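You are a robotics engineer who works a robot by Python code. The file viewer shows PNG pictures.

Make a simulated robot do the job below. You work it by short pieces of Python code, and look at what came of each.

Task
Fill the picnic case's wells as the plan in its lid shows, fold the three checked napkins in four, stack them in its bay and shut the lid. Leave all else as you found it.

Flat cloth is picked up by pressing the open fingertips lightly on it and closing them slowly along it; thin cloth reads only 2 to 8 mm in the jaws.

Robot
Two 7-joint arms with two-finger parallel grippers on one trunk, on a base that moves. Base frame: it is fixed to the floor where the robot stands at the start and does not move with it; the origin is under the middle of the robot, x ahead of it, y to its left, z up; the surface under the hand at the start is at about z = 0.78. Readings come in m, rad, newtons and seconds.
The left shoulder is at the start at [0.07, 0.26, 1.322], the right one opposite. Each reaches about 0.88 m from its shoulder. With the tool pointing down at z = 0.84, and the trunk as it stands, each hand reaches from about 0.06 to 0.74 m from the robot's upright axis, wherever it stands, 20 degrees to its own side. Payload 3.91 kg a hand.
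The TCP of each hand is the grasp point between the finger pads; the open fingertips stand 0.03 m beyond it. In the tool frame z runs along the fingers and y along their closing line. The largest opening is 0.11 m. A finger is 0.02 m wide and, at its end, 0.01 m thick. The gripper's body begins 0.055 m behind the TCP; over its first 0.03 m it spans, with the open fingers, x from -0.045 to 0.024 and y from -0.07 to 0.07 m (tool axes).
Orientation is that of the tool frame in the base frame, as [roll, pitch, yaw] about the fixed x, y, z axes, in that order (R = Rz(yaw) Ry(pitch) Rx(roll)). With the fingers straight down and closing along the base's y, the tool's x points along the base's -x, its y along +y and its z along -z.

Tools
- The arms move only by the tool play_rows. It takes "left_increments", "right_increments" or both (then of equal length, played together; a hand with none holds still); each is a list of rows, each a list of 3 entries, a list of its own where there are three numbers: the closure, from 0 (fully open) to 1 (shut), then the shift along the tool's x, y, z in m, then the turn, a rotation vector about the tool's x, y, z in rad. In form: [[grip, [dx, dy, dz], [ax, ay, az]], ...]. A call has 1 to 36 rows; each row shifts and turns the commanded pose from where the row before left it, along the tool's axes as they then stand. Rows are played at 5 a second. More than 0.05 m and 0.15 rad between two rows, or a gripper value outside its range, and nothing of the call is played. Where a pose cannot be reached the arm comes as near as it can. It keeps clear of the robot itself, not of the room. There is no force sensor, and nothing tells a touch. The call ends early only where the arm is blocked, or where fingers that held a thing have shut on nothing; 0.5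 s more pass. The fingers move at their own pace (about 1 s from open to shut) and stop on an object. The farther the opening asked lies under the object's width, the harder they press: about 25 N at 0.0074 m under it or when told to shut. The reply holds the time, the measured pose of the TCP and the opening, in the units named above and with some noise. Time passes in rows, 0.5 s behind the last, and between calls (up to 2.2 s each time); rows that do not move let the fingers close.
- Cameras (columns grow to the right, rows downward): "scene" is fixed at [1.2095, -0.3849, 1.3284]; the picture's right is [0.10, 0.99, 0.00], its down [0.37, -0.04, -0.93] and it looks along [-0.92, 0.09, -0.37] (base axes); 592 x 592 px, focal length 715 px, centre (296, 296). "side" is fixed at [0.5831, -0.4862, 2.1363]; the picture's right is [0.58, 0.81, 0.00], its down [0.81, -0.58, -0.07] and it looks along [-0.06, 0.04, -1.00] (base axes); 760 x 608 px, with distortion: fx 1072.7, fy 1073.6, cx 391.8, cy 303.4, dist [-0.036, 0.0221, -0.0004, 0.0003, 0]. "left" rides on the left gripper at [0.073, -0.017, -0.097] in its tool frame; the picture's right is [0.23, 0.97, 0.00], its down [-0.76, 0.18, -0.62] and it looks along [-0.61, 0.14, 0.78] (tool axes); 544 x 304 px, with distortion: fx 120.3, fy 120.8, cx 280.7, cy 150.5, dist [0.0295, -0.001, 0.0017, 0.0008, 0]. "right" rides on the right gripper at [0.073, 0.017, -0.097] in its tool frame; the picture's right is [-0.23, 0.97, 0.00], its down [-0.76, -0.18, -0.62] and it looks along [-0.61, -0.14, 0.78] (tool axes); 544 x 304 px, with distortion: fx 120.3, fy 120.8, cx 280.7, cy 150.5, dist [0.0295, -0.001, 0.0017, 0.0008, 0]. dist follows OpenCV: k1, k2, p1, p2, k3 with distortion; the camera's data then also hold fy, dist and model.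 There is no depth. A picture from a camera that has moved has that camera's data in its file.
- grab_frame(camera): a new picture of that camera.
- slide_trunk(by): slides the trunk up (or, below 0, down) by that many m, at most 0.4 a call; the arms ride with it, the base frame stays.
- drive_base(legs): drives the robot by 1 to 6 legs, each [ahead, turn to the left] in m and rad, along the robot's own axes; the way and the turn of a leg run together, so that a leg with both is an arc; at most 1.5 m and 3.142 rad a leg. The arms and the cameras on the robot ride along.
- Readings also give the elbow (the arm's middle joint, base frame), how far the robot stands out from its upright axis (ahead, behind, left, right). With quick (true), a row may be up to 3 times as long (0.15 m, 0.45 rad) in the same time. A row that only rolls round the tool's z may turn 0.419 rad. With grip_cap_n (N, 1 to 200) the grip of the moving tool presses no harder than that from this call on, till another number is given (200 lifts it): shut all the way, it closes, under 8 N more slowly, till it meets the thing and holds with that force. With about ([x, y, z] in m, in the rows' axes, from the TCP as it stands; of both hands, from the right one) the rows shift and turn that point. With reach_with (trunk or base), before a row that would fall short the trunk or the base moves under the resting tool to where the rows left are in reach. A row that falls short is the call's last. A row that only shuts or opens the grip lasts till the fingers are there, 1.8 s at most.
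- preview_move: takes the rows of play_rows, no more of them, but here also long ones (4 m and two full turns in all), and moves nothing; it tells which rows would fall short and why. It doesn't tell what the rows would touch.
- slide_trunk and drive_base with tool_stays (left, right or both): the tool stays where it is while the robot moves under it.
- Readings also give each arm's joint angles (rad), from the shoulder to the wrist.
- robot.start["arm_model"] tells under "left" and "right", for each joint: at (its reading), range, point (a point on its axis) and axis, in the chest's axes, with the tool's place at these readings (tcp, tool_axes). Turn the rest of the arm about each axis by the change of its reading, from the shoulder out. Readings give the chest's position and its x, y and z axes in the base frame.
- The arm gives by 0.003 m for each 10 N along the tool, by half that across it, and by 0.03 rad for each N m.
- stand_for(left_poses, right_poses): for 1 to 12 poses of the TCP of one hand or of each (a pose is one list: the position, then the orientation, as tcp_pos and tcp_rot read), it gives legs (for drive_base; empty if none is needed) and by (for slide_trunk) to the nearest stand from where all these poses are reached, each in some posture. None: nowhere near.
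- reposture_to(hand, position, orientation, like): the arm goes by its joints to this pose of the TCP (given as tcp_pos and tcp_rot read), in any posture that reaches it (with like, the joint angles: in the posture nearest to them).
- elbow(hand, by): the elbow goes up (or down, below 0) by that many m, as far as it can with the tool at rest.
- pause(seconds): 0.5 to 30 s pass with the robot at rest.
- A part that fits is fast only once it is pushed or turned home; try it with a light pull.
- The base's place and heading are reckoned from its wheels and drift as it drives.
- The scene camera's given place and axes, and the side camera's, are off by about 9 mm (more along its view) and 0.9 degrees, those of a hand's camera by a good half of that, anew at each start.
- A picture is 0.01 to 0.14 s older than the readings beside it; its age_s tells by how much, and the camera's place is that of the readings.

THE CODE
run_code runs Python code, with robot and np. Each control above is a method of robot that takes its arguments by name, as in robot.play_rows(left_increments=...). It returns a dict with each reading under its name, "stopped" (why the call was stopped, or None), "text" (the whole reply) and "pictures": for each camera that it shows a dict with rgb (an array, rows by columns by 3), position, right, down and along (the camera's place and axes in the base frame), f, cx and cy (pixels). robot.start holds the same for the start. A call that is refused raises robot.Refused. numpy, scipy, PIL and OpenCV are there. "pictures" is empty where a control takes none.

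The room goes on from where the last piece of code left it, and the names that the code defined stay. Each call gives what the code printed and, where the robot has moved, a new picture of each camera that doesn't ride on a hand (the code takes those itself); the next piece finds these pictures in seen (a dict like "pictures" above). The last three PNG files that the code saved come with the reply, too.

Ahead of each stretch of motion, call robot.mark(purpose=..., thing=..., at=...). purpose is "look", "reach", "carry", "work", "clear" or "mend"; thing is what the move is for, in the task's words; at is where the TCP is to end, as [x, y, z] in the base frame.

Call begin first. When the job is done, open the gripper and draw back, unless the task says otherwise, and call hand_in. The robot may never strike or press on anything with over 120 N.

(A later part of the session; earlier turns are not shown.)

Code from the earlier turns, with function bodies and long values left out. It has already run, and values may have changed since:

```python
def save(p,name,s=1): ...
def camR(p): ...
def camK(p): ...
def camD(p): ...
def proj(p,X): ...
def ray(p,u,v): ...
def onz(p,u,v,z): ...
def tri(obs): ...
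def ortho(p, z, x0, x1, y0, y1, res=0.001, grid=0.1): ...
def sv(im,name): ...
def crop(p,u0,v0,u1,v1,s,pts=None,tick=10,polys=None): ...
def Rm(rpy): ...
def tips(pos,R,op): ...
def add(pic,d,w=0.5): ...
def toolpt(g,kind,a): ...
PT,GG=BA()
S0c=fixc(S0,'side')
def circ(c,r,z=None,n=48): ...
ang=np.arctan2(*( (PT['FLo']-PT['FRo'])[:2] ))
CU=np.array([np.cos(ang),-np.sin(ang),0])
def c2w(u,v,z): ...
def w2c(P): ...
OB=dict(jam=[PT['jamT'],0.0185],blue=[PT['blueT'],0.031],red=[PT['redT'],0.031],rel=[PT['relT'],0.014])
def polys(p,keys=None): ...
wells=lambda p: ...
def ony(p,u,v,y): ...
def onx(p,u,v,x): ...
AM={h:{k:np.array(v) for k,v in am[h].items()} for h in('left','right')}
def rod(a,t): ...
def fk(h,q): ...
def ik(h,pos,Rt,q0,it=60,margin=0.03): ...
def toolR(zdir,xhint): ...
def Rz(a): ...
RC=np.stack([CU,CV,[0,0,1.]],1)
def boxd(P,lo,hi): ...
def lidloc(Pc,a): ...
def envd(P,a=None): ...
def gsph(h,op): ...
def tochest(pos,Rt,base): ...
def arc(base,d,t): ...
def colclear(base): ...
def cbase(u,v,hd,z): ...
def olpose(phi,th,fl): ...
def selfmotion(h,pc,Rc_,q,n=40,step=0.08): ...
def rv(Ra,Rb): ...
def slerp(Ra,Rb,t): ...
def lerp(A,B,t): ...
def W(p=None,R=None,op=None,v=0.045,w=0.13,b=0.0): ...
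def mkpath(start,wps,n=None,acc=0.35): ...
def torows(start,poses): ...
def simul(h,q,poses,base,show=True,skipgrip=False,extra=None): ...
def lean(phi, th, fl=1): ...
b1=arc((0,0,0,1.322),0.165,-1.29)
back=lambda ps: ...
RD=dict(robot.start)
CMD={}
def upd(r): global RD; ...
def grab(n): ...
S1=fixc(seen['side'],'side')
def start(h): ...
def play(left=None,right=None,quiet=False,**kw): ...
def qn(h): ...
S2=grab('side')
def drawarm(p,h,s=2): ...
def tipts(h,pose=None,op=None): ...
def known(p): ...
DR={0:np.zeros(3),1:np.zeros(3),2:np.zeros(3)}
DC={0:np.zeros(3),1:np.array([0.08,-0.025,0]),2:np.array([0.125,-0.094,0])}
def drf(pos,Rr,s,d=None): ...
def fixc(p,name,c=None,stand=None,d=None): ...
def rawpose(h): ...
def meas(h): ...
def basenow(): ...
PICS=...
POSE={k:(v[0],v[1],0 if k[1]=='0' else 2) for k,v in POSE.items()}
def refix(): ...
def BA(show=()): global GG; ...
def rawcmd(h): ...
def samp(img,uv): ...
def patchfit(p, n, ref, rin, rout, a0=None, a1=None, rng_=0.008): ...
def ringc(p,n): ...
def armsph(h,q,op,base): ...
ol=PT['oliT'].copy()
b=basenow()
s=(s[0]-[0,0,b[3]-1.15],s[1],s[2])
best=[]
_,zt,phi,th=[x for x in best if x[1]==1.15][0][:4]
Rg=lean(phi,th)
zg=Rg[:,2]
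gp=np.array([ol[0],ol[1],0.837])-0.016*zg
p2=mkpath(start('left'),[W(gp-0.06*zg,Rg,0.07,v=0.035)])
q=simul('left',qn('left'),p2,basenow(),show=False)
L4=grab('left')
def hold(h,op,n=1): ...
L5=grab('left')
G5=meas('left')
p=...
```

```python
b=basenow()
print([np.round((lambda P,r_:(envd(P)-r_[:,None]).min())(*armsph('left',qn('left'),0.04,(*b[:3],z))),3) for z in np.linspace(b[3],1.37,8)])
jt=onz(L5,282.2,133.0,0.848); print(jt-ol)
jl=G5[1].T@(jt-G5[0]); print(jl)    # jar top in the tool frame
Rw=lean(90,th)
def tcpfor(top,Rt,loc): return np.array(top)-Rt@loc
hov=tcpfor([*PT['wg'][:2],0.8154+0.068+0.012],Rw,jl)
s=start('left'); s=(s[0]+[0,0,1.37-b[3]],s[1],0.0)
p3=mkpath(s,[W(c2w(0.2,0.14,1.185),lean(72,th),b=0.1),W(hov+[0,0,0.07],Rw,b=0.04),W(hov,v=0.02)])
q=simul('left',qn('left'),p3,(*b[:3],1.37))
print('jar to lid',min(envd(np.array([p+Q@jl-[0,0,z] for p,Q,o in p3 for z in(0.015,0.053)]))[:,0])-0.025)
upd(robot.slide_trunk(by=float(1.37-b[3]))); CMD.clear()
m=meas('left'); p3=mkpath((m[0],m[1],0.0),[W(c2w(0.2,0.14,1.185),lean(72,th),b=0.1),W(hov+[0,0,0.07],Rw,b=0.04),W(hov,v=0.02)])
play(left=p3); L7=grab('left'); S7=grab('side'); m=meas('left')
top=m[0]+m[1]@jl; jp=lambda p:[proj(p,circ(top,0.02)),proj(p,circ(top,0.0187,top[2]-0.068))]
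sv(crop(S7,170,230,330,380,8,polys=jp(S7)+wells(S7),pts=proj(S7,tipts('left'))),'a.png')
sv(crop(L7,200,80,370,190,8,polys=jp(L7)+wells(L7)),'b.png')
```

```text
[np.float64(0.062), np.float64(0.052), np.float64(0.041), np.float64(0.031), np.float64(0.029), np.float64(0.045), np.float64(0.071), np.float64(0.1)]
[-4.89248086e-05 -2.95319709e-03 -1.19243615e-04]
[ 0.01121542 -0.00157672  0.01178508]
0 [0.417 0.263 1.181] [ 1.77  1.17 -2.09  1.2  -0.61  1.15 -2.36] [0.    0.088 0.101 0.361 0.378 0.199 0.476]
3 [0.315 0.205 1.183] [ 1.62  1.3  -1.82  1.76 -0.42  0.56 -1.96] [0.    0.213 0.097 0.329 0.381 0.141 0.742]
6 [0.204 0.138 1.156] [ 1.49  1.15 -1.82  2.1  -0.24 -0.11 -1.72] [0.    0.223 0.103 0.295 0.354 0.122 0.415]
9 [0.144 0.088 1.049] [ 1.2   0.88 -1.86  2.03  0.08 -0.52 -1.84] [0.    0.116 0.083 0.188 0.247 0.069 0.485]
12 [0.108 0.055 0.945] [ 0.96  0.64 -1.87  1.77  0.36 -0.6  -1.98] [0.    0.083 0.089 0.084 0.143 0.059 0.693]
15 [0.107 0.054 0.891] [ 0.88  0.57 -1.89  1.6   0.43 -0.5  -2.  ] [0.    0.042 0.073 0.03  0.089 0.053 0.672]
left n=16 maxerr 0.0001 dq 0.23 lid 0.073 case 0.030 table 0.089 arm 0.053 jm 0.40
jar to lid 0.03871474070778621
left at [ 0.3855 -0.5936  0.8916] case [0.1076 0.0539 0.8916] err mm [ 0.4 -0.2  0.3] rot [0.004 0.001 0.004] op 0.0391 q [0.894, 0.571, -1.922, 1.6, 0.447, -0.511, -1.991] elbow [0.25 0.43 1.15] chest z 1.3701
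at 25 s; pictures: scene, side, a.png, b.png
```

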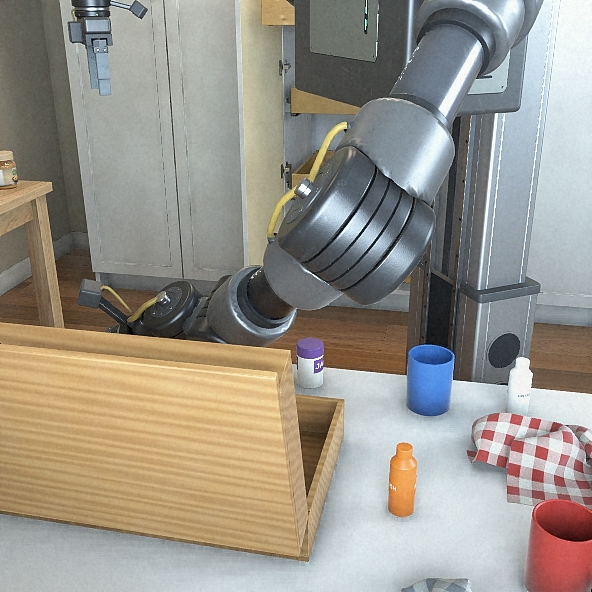

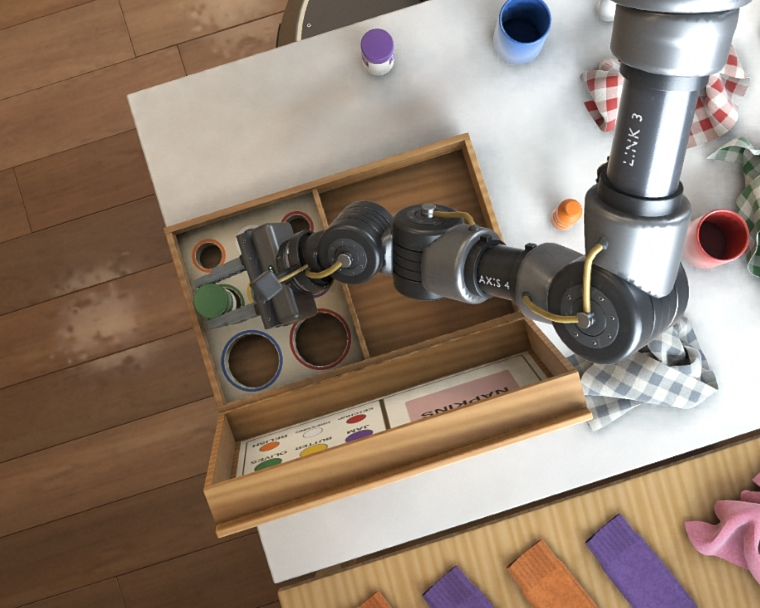

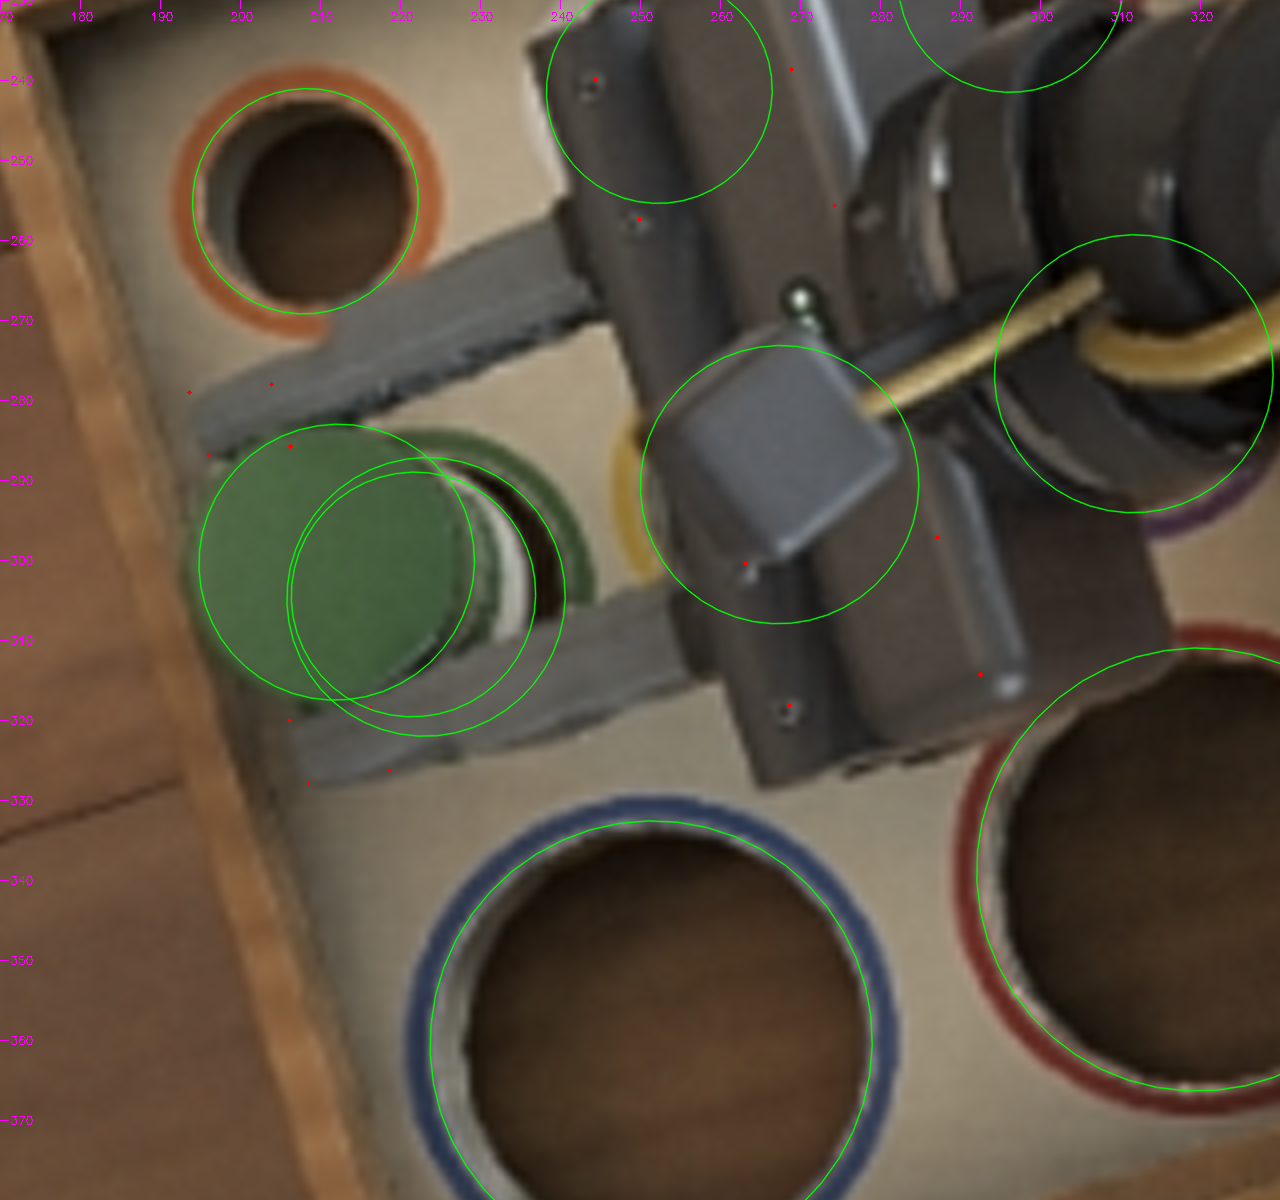

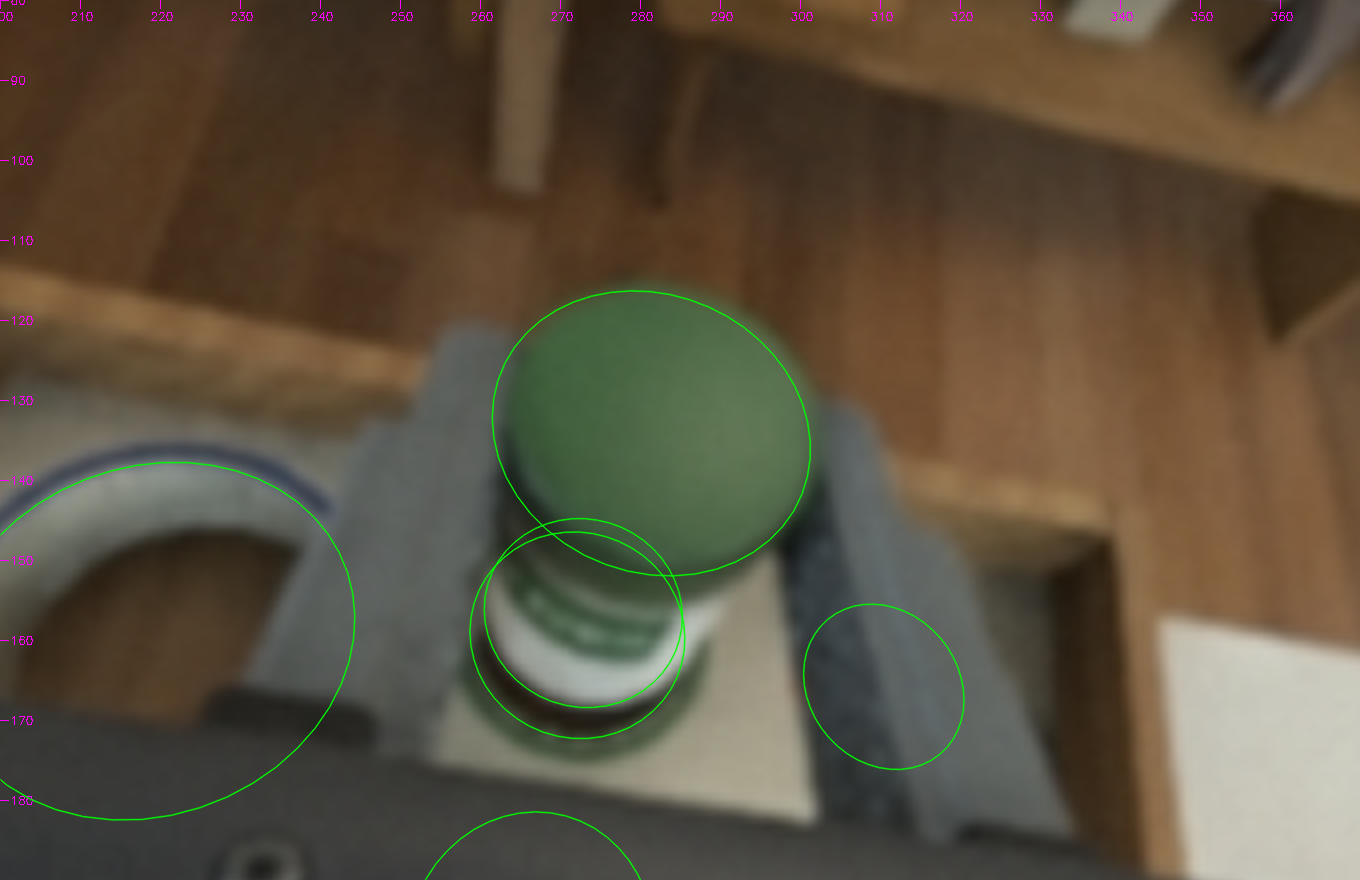

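```python
s=start('left'); seat=np.array([s[0][0],s[0][1],0.852])
r=play(left=mkpath(s,[W(seat,v=0.01)]))
m=meas('left'); L8=grab('left')
if not r['stopped'] and abs(m[0][2]-0.852)<0.002:
    robot.mark(purpose='clear',thing='olives',at=[float(x) for x in c2w(0.05,0.2,1.1)])
    p=hold('left',0.054,1); p+=mkpath(p[-1],[W(seat+[0,0,0.07]-0.02*Rw[:,2],v=0.03,b=0.03),W(c2w(0.05,0.2,1.1),lean(124,0),0.07)])
    simul('left',qn('left'),p,basenow())
sv(crop(L8,200,80,370,190,8,polys=wells(L8)),'b.png')
```

```text
left at [ 0.3855 -0.5935  0.8531] case [0.1076 0.054  0.8531] err mm [ 0.4 -0.1  1.1] rot [0.004 0.001 0.004] op 0.0391 q [0.831, 0.518, -1.923, 1.456, 0.48, -0.429, -1.984] elbow [0.23 0.42 1.13] chest z 1.3701
0 [0.107 0.054 0.852] [ 0.83  0.52 -1.92  1.45  0.48 -0.42 -1.98] [ 0.     0.005  0.06  -0.009  0.05   0.036  0.642]
3 [0.106 0.07  0.92 ] [ 0.92  0.64 -1.91  1.74  0.42 -0.58 -2.  ] [0.    0.121 0.084 0.058 0.117 0.055 0.653]
6 [0.09  0.11  0.983] [ 1.16  0.67 -1.79  2.07 -0.45 -0.95 -1.2 ] [0.    0.425 0.132 0.114 0.173 0.116 0.443]
9 [0.072 0.15  1.035] [ 1.45  0.46 -1.76  2.2  -1.31 -0.64 -0.11] [0.    0.234 0.165 0.162 0.221 0.2   0.156]
12 [0.055 0.188 1.085] [ 1.62  0.4  -1.72  2.23 -1.44 -0.14  0.21] [0.    0.154 0.198 0.214 0.273 0.262 0.03 ]
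14 [0.05 0.2  1.1 ] [ 1.66  0.39 -1.71  2.22 -1.44  0.    0.25] [0.    0.049 0.209 0.23  0.289 0.278 0.03 ]
left n=15 maxerr 0.0002 dq 0.49 lid 0.060 case -0.009 table 0.050 arm 0.036 jm 0.03
at 26 s; pictures: scene, side, b.png
```

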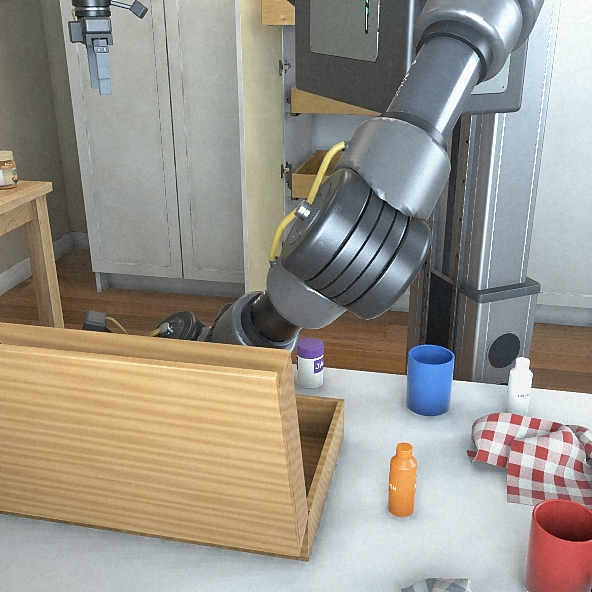

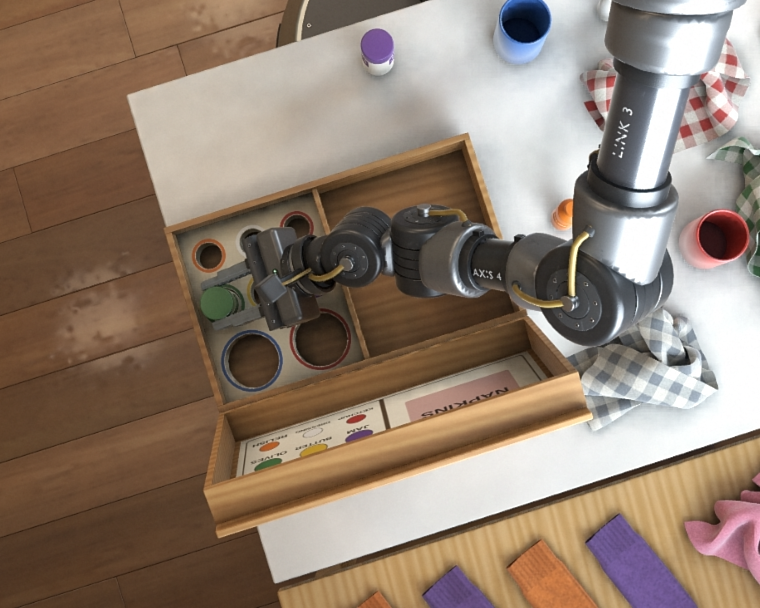

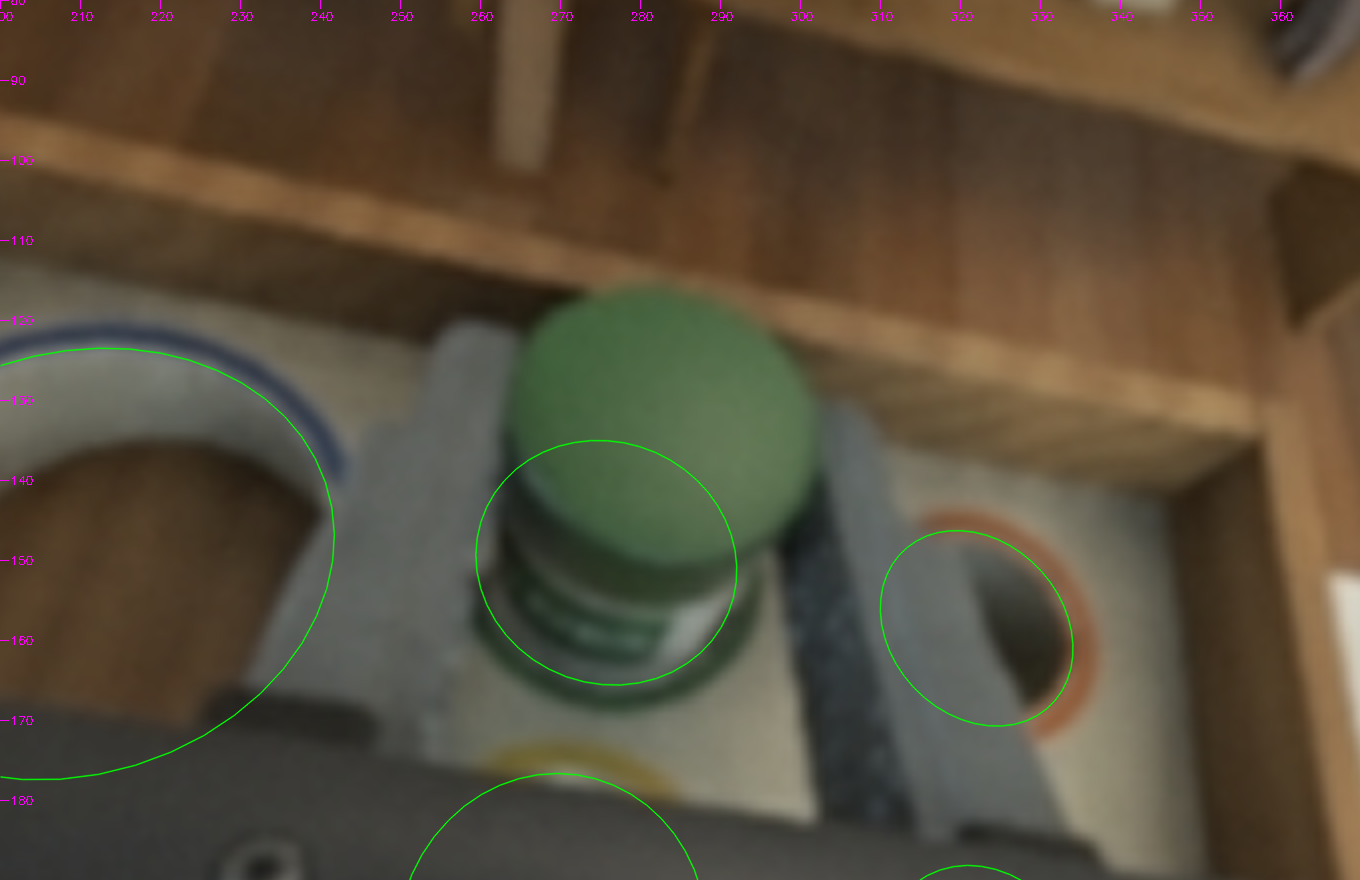

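```python
L0c=PICS['L0']; print('cabinet foot',[np.round(w2c(onz(L0c,*q,0.1)),2) for q in [(420,92),(500,25),(350,148)]])
b=basenow()
def rob(x,y,z,b=None): b=b or basenow(); return Rz(b[2])@np.array([x,y,0])+[b[0],b[1],z]
RD0=np.diag([-1.,1,-1])
p=hold('left',0.054,1); p+=mkpath(p[-1],[W(seat+[0,0,0.07]-0.02*Rw[:,2],v=0.03,b=0.03),W(c2w(0.17,0.22,1.17),lean(110,25),b=0.1),W(rob(0.38,0.48,1.22),Rz(b[2])@RD0,0.08)])
q=simul('left',qn('left'),p,b)
print(robot.preview_move(left_increments=torows(start('left'),p))['text'])
b3=arc(arc(b,-0.08,0),-0.05,1.12); print(w2c(np.array([b3[0],b3[1],0])),np.degrees(b3[2]+ang))
def down(a): return lean(180+a,0,-1)   # fingers down, camera toward the robot, turned a degrees to the left (case axes)
print(np.round(RC.T@down(0),2))
for nm,wn in [('jam','wp'),('blue','wb'),('dress','ww'),('rel','wo'),('red','wr'),('butter','wy'),('ketch','wk')]:
    for zt in (1.37,1.2):
        o=[]
        for a in (-90,0,90):
            es=[]
            for P in (OB[nm][0],PT[wn]):
                bb=(*b3[:3],zt); q=qn('right'); R0_=Rz(b3[2])@RD0; p0=rob(0.4,-0.497,zt-0.177,bb)
                for t in np.linspace(0,1,8)[1:]: q,e=ik('right',*tochest(p0+(np.array([P[0],P[1],0.865])-p0)*t,slerp(R0_,down(a),t),bb),q)
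                lo,hi=AM['right']['range'].T; es.append('%.3f/%.2f'%(e,min((q-lo).min(),(hi-q).min())))
            o.append(es)
        print(nm,zt,o)
```

```text
cabinet foot [array([-0.45,  1.73,  0.1 ]), array([-0.89,  1.71,  0.1 ]), array([0.27, 1.73, 0.1 ])]
0 [0.107 0.054 0.852] [ 0.83  0.52 -1.92  1.45  0.48 -0.42 -1.98] [ 0.     0.005  0.06  -0.009  0.05   0.036  0.642]
3 [0.108 0.071 0.924] [ 0.93  0.64 -1.91  1.75  0.42 -0.58 -2.01] [0.    0.123 0.083 0.062 0.121 0.055 0.653]
6 [0.134 0.134 1.033] [ 1.3   0.82 -1.86  2.19 -0.41 -0.9  -1.24] [0.    0.431 0.106 0.166 0.225 0.13  0.323]
9 [0.166 0.206 1.14 ] [ 1.84  0.82 -1.91  2.42 -1.15 -0.47 -0.41] [0.    0.206 0.116 0.271 0.33  0.23  0.092]
12 [0.194 0.251 1.178] [ 1.97  1.01 -1.87  2.42 -1.19 -0.15 -0.92] [0.    0.184 0.116 0.305 0.364 0.253 0.092]
15 [0.213 0.276 1.185] [ 2.    1.13 -1.86  2.37 -1.2   0.01 -1.45] [0.    0.174 0.114 0.31  0.369 0.251 0.145]
18 [0.233 0.301 1.192] [ 2.04  1.2  -1.86  2.3  -1.25  0.15 -1.95] [0.    0.165 0.116 0.315 0.374 0.256 0.212]
21 [0.252 0.326 1.198] [ 2.08  1.23 -1.87  2.23 -1.35  0.26 -2.44] [0.    0.16  0.116 0.321 0.38  0.265 0.117]
24 [0.271 0.351 1.205] [ 2.17  1.23 -1.96  2.18 -1.44  0.32 -2.91] [0.    0.154 0.108 0.331 0.387 0.274 0.03 ]
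27 [0.29  0.375 1.212] [ 2.35  1.15 -2.14  2.35 -1.44  0.26 -2.97] [0.055 0.071 0.12  0.34  0.397 0.291 0.03 ]
30 [0.309 0.4   1.218] [ 2.43  1.03 -2.25  2.48 -1.44  0.14 -2.97] [0.115 0.043 0.129 0.34  0.399 0.3   0.03 ]
32 [0.315 0.407 1.22 ] [ 2.45  0.99 -2.29  2.48 -1.44  0.09 -2.97] [0.138 0.026 0.133 0.343 0.402 0.302 0.03 ]
left n=33 maxerr 0.1381 dq 0.47 lid 0.060 case -0.009 table 0.050 arm 0.036 jm 0.03
left hand would fall short: row 27, 28, 29, 30, 31, 32, 33 (row 27: joint 3, 7 at its end (1 is at the shoulder); short by 0.01 m and 0.122 rad; another posture of the arm reaches the last pose; with reach_with the robot looks for a place from which the rows are in reach)
[-0.38438312  0.53604019  0.        ] 8.433364915091163
[[-1.  0.  0.]
 [ 0.  1.  0.]
 [ 0.  0. -1.]]
jam 1.37 [['0.000/0.03', '0.053/0.03'], ['0.184/0.03', '0.132/0.03'], ['0.184/0.03', '0.135/0.03']]
jam 1.2 [['0.242/0.03', '0.200/0.03'], ['0.094/0.03', '0.000/0.08'], ['0.094/0.03', '0.000/0.11']]
blue 1.37 [['0.390/0.03', '0.218/0.03'], ['0.257/0.03', '0.136/0.03'], ['0.260/0.03', '0.135/0.03']]
blue 1.2 [['0.346/0.03', '0.151/0.03'], ['0.171/0.03', '0.000/0.03'], ['0.159/0.03', '0.000/0.06']]
dress 1.37 [['0.464/0.03', '0.049/0.03'], ['0.337/0.03', '0.100/0.03'], ['0.336/0.03', '0.099/0.03']]
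dress 1.2 [['0.615/0.03', '0.137/0.03'], ['0.255/0.03', '0.000/0.27'], ['0.244/0.03', '0.000/0.30']]
rel 1.37 [['0.398/0.03', '0.028/0.03'], ['0.241/0.03', '0.085/0.03'], ['0.238/0.03', '0.085/0.03']]
rel 1.2 [['0.408/0.03', '0.107/0.03'], ['0.129/0.03', '0.000/0.41'], ['0.125/0.03', '0.000/0.44']]
red 1.37 [['0.613/0.03', '0.242/0.03'], ['0.350/0.03', '0.136/0.03'], ['0.349/0.03', '0.136/0.03']]
red 1.2 [['0.534/0.03', '0.195/0.03'], ['0.257/0.03', '0.000/0.03'], ['0.263/0.03', '0.000/0.04']]
butter 1.37 [['0.578/0.03', '0.036/0.03'], ['0.463/0.03', '0.117/0.03'], ['0.459/0.03', '0.117/0.03']]
butter 1.2 [['0.664/0.03', '0.165/0.03'], ['0.388/0.03', '0.000/0.14'], ['0.379/0.03', '0.000/0.18']]
ketch 1.37 [['0.726/0.03', '0.064/0.03'], ['0.448/0.03', '0.120/0.03'], ['0.447/0.03', '0.120/0.03']]
ketch 1.2 [['0.609/0.03', '0.163/0.03'], ['0.375/0.03', '0.000/0.15'], ['0.367/0.03', '0.000/0.17']]
at 26 s; pictures: scene, side
```

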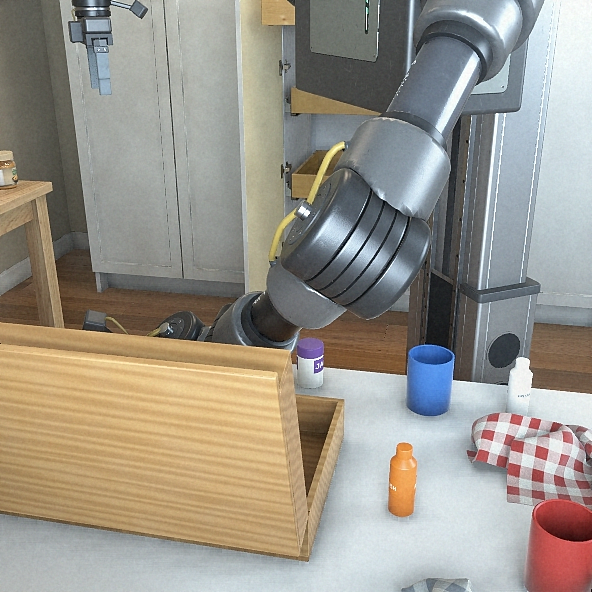

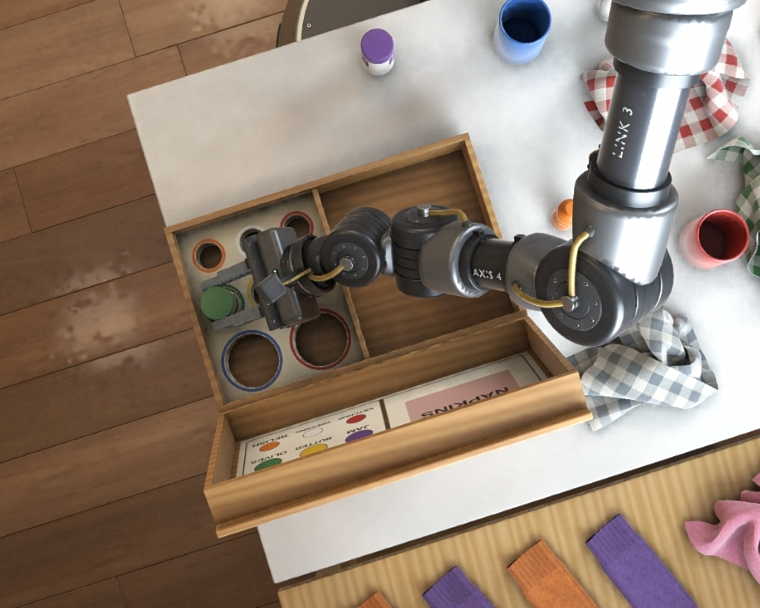

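```python
RF0=np.diag([1.,-1,-1])
p=hold('left',0.054,1); p+=mkpath(p[-1],[W(seat+[0,0,0.07]-0.02*Rw[:,2],v=0.03,b=0.03),W(c2w(0.19,0.2,1.15),lean(110,30),b=0.1),W(rob(0.44,0.46,1.18),Rz(b[2])@RF0,0.08)])
q=simul('left',qn('left'),p,b,show=False)
t=robot.preview_move(left_increments=torows(start('left'),p))['text']; print(t)
if 'every' in t:
    play(left=p); S9=grab('side')
    robot.mark(purpose='reach',thing='jam',at=[0.235,-0.27,0.86])
    r=upd(robot.drive_base(legs=[[-0.08,0.0],[-0.05,1.12]])); print(r['text']); CMD.clear()
    STAND=3; c3=np.array([*RD['chest position'][:2],0]); DC[3]=c3; DR[3]=np.array([*(drf(c3,np.eye(3),2)[0]-c3)[:2],DR[2][2]])
    R10=grab('right'); L10=grab('left'); C10=grab('scene'); S10=grab('side'); POSE['r10']=rawpose('right'); POSE['l10']=rawpose('left')
    save(R10,'a.png',2.5); save(L10,'b.png',2.5)
```

```text
left n=16 maxerr 0.0002 dq 0.44 lid 0.060 case -0.009 table 0.050 arm 0.036 jm 0.03
every row is in reach
left at [ 0.6886 -0.3843  1.181 ] case [0.3306 0.3471 1.181 ] err mm [-1.1  1.3  1. ] rot [-0.004  0.005 -0.001] op 0.0812 q [2.229, 1.094, -2.225, 1.972, -1.403, 0.241, -0.766] elbow [0.32 0.58 1.48] chest z 1.3702
STOPPED stopped in leg 2: the robot was blocked (the scanner: something stands in the base's way); the commanded pose is now the measured one
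time_s: 35.4
left_tcp_pos: [0.7166, -0.1591, 1.1803]
left_tcp_rot: [3.138, -0.005, -1.054]
left_opening: 0.0812
left_joint angles: [2.229, 1.094, -2.225, 1.972, -1.403, 0.239, -0.768]
left_elbow: [0.726, 0.078, 1.475]
right_tcp_pos: [-0.1346, -0.5974, 1.1939]
right_tcp_rot: [-3.142, 0.0, 2.087]
right_opening: 0.1099
right_joint angles: [-0.478, 2.093, 0.337, 2.044, -1.18, 0.318, 2.318]
right_elbow: [-0.315, -0.455, 1.532]
trunk travel left (down, up): [-0.88, 0.06]
robot x, y, heading: [0.1015, -0.0068, -1.055]
stands out: [0.54, 0.28, 0.67, 0.67]
chest position: [0.1005, -0.005, 1.3702]
chest axes: [[0.4934, -0.8698, -0.0001], [0.8698, 0.4934, 0.0], [0.0, -0.0001, 1.0]]
stopped in leg 2: the robot was blocked (the scanner: something stands in the base's way); the commanded pose is now the measured one
at 35 s; pictures: scene, side, a.png, b.png
```

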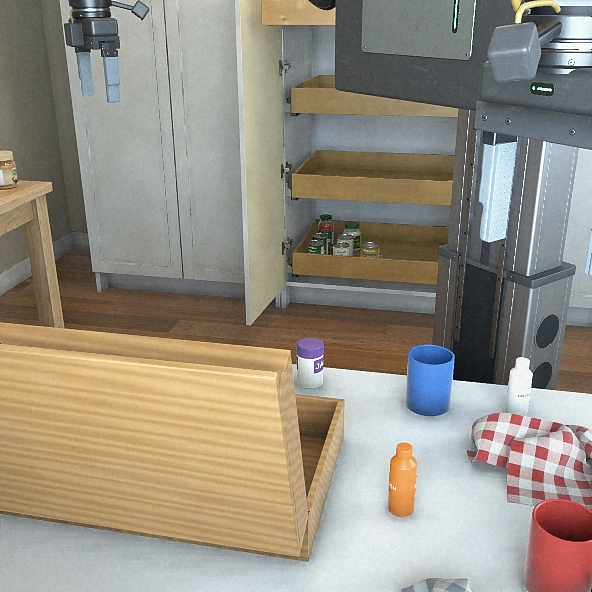

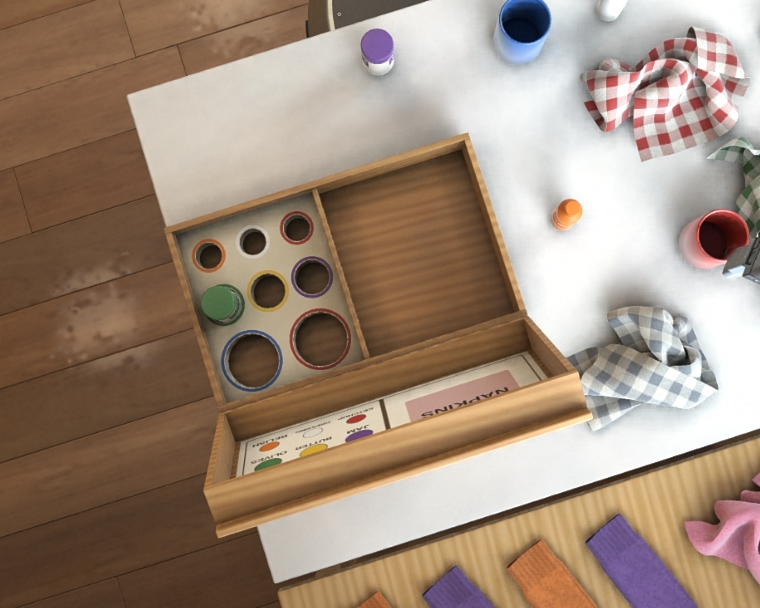

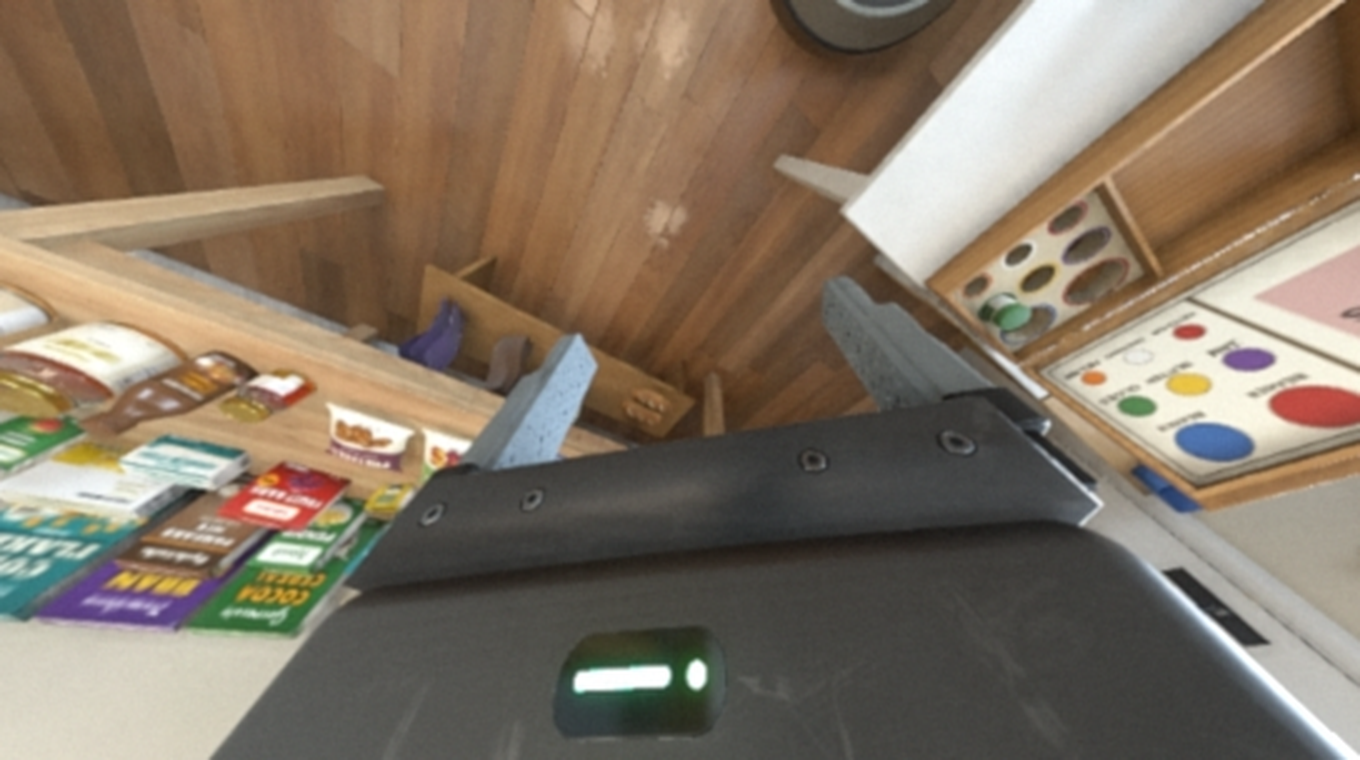

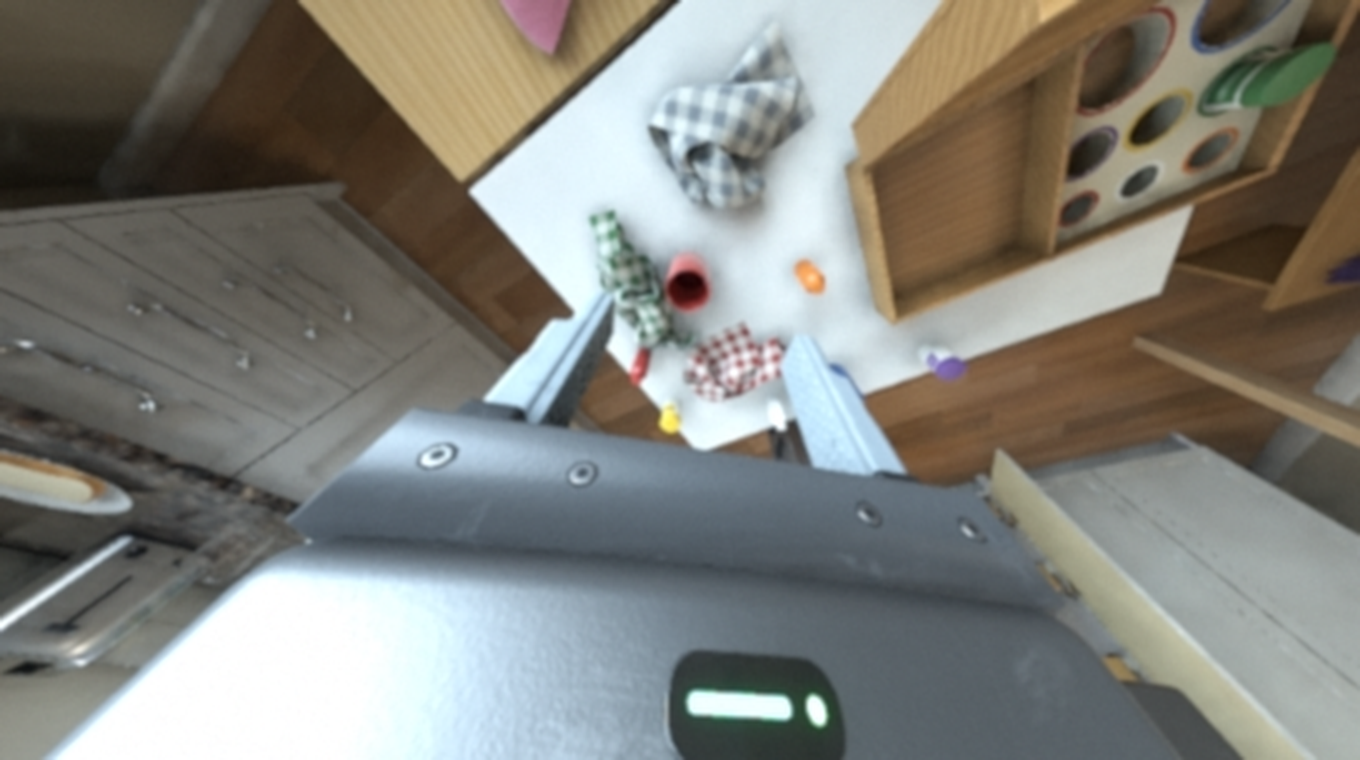

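```python
b=basenow(); print(w2c(np.array([b[0],b[1],0])),np.degrees(b[2]+ang))
def torob(P,b): return np.round(Rz(b[2]).T@(P-[b[0],b[1],0]),3)
print('leg foot',[np.round(w2c(onz(R10,*q,0.0)),3) for q in [(310,66),(312.5,62)]])
for z in (0.05,0.15,0.25):
    print(z,[torob(onz(R10,*q,z),b)[:2] for q in [(309,1),(314,11),(325,18.5),(343,21.5),(362,16),(380,2)]])
for z in (0.15,0.25):
    print('S2',z,[torob(onz(S2,*q,z),b1)[:2] for q in [(277,46),(280,22),(287,1)]],'S0',[torob(onz(S0c,*q,z),(0,0,0,0))[:2] for q in [(281,0),(294,38)]],'S1',[torob(onz(S1,*q,z),(0.078,-0.026,-0.635,0))[:2] for q in [(293,2),(293,20),(296,40)]])
sv(crop(R10,280,0,420,100,9),'a.png'); sv(crop(L0c,280,0,400,60,9),'b.png')
```

```text
[-0.34844531  0.5269062   0.        ] -42.0583314934665
leg foot [array([-0.159,  0.025,  0.   ]), array([-0.16 ,  0.057,  0.   ])]
0.05 [array([ 0.129, -0.239]), array([ 0.178, -0.209]), array([ 0.23 , -0.136]), array([ 0.274, -0.015]), array([0.279, 0.108]), array([0.244, 0.206])]
0.15 [array([ 0.145, -0.258]), array([ 0.191, -0.231]), array([ 0.238, -0.164]), array([ 0.279, -0.052]), array([0.284, 0.06 ]), array([0.251, 0.151])]
0.25 [array([ 0.162, -0.278]), array([ 0.203, -0.253]), array([ 0.246, -0.192]), array([ 0.284, -0.09 ]), array([0.288, 0.013]), array([0.258, 0.096])]
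S2 0.15 [array([ 0.154, -0.234]), array([ 0.115, -0.259]), array([ 0.075, -0.274])] S0 [array([-0.128, -0.248]), array([-0.053, -0.271])] S1 [array([-0.03 , -0.278]), array([ 0.005, -0.278]), array([ 0.043, -0.271])]
S2 0.25 [array([ 0.172, -0.206]), array([ 0.135, -0.229]), array([ 0.097, -0.244])] S0 [array([-0.092, -0.26 ]), array([-0.021, -0.282])] S1 [array([ 0.005, -0.268]), array([ 0.039, -0.267]), array([ 0.075, -0.261])]
at 35 s; pictures: a.png, b.png
```

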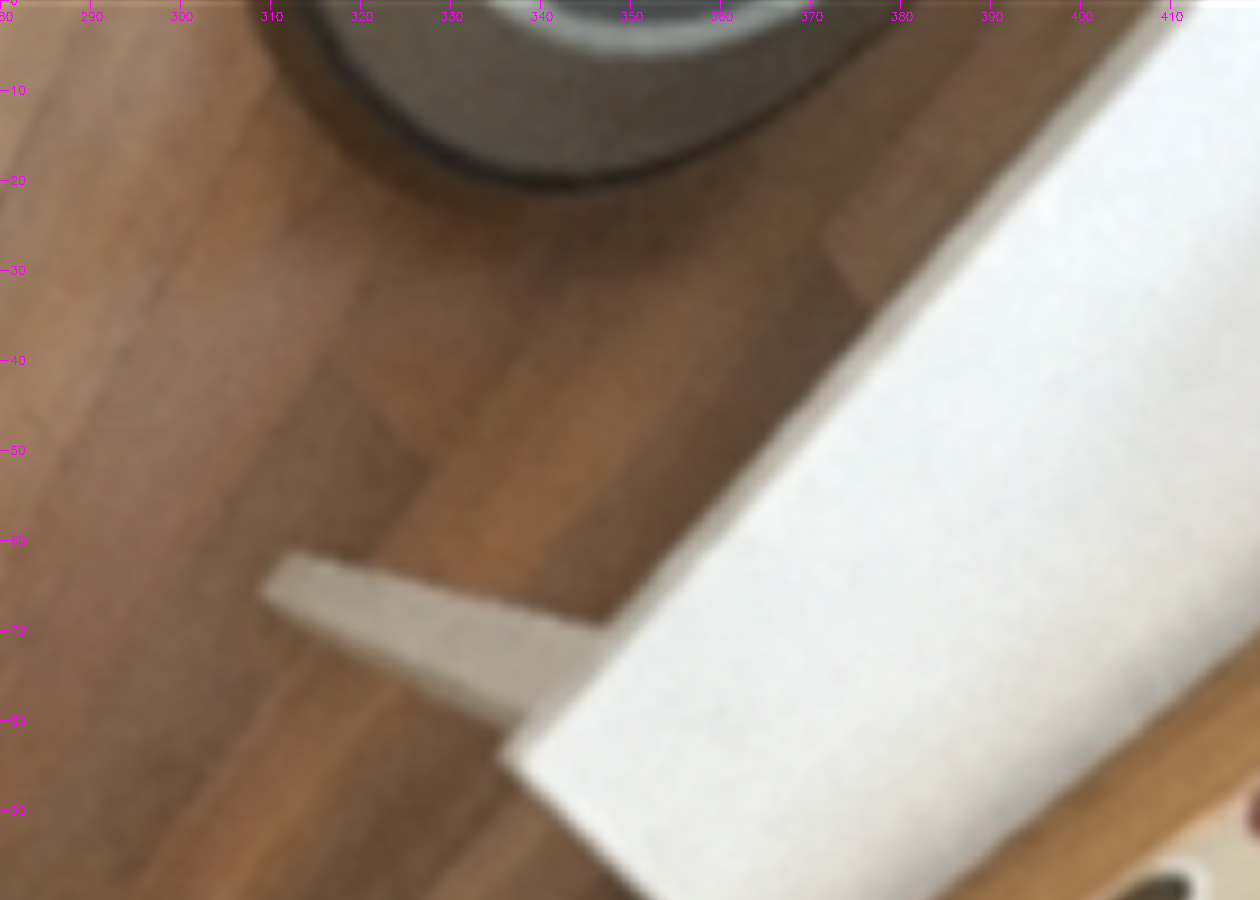

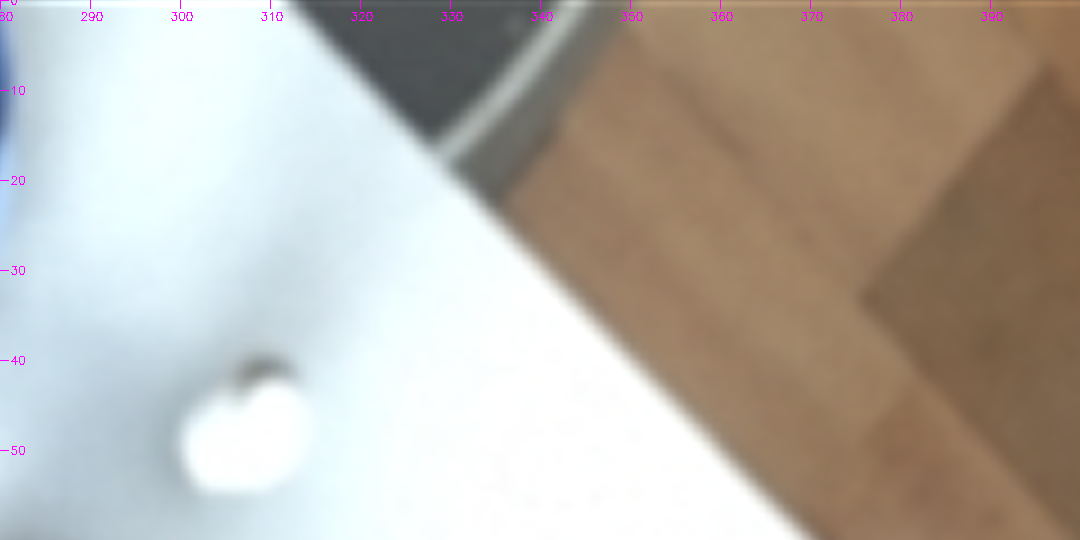

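```python
robot.mark(purpose='reach',thing='jam',at=[0.235,-0.27,0.86])
r=upd(robot.drive_base(legs=[[0.0,0.3],[-0.04,0.58]])); print(r['text']); CMD.clear()
PICS['L10']=L10; PICS['R10']=R10
STAND=4; c3=np.array([*RD['chest position'][:2],0]); DC[4]=c3; DR[4]=np.array([*(drf(c3,np.eye(3),3)[0]-c3)[:2],DR[3][2]])
R11=grab('right'); L11=grab('left'); C11=grab('scene'); S11=grab('side'); POSE['r11']=rawpose('right'); POSE['l11']=rawpose('left')
save(R11,'a.png',2.5); save(L11,'b.png',2.5)
b=basenow(); print(w2c(np.array([b[0],b[1],0])),np.degrees(b[2]+ang))
```

```text
STOPPED stopped in leg 1: the robot was blocked (the scanner: something stands in the base's way); the commanded pose is now the measured one
time_s: 37.6
left_tcp_pos: [0.718, -0.1535, 1.1803]
left_tcp_rot: [3.138, -0.005, -1.046]
left_opening: 0.0812
left_joint angles: [2.229, 1.094, -2.225, 1.972, -1.403, 0.239, -0.768]
left_elbow: [0.725, 0.084, 1.475]
right_tcp_pos: [-0.1291, -0.5996, 1.1938]
right_tcp_rot: [3.142, 0.0, 2.096]
right_opening: 0.1099
right_joint angles: [-0.478, 2.093, 0.337, 2.044, -1.18, 0.318, 2.318]
right_elbow: [-0.31, -0.459, 1.532]
trunk travel left (down, up): [-0.88, 0.06]
robot x, y, heading: [0.1015, -0.0068, -1.047]
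stands out: [0.54, 0.28, 0.66, 0.67]
chest position: [0.1005, -0.0051, 1.3702]
chest axes: [[0.5015, -0.8652, -0.0001], [0.8652, 0.5015, 0.0001], [0.0, -0.0001, 1.0]]
stopped in leg 1: the robot was blocked (the scanner: something stands in the base's way); the commanded pose is now the measured one
[-0.34841378  0.5268113   0.        ] -41.524630826214135
at 38 s; pictures: scene, side, a.png, b.png
```

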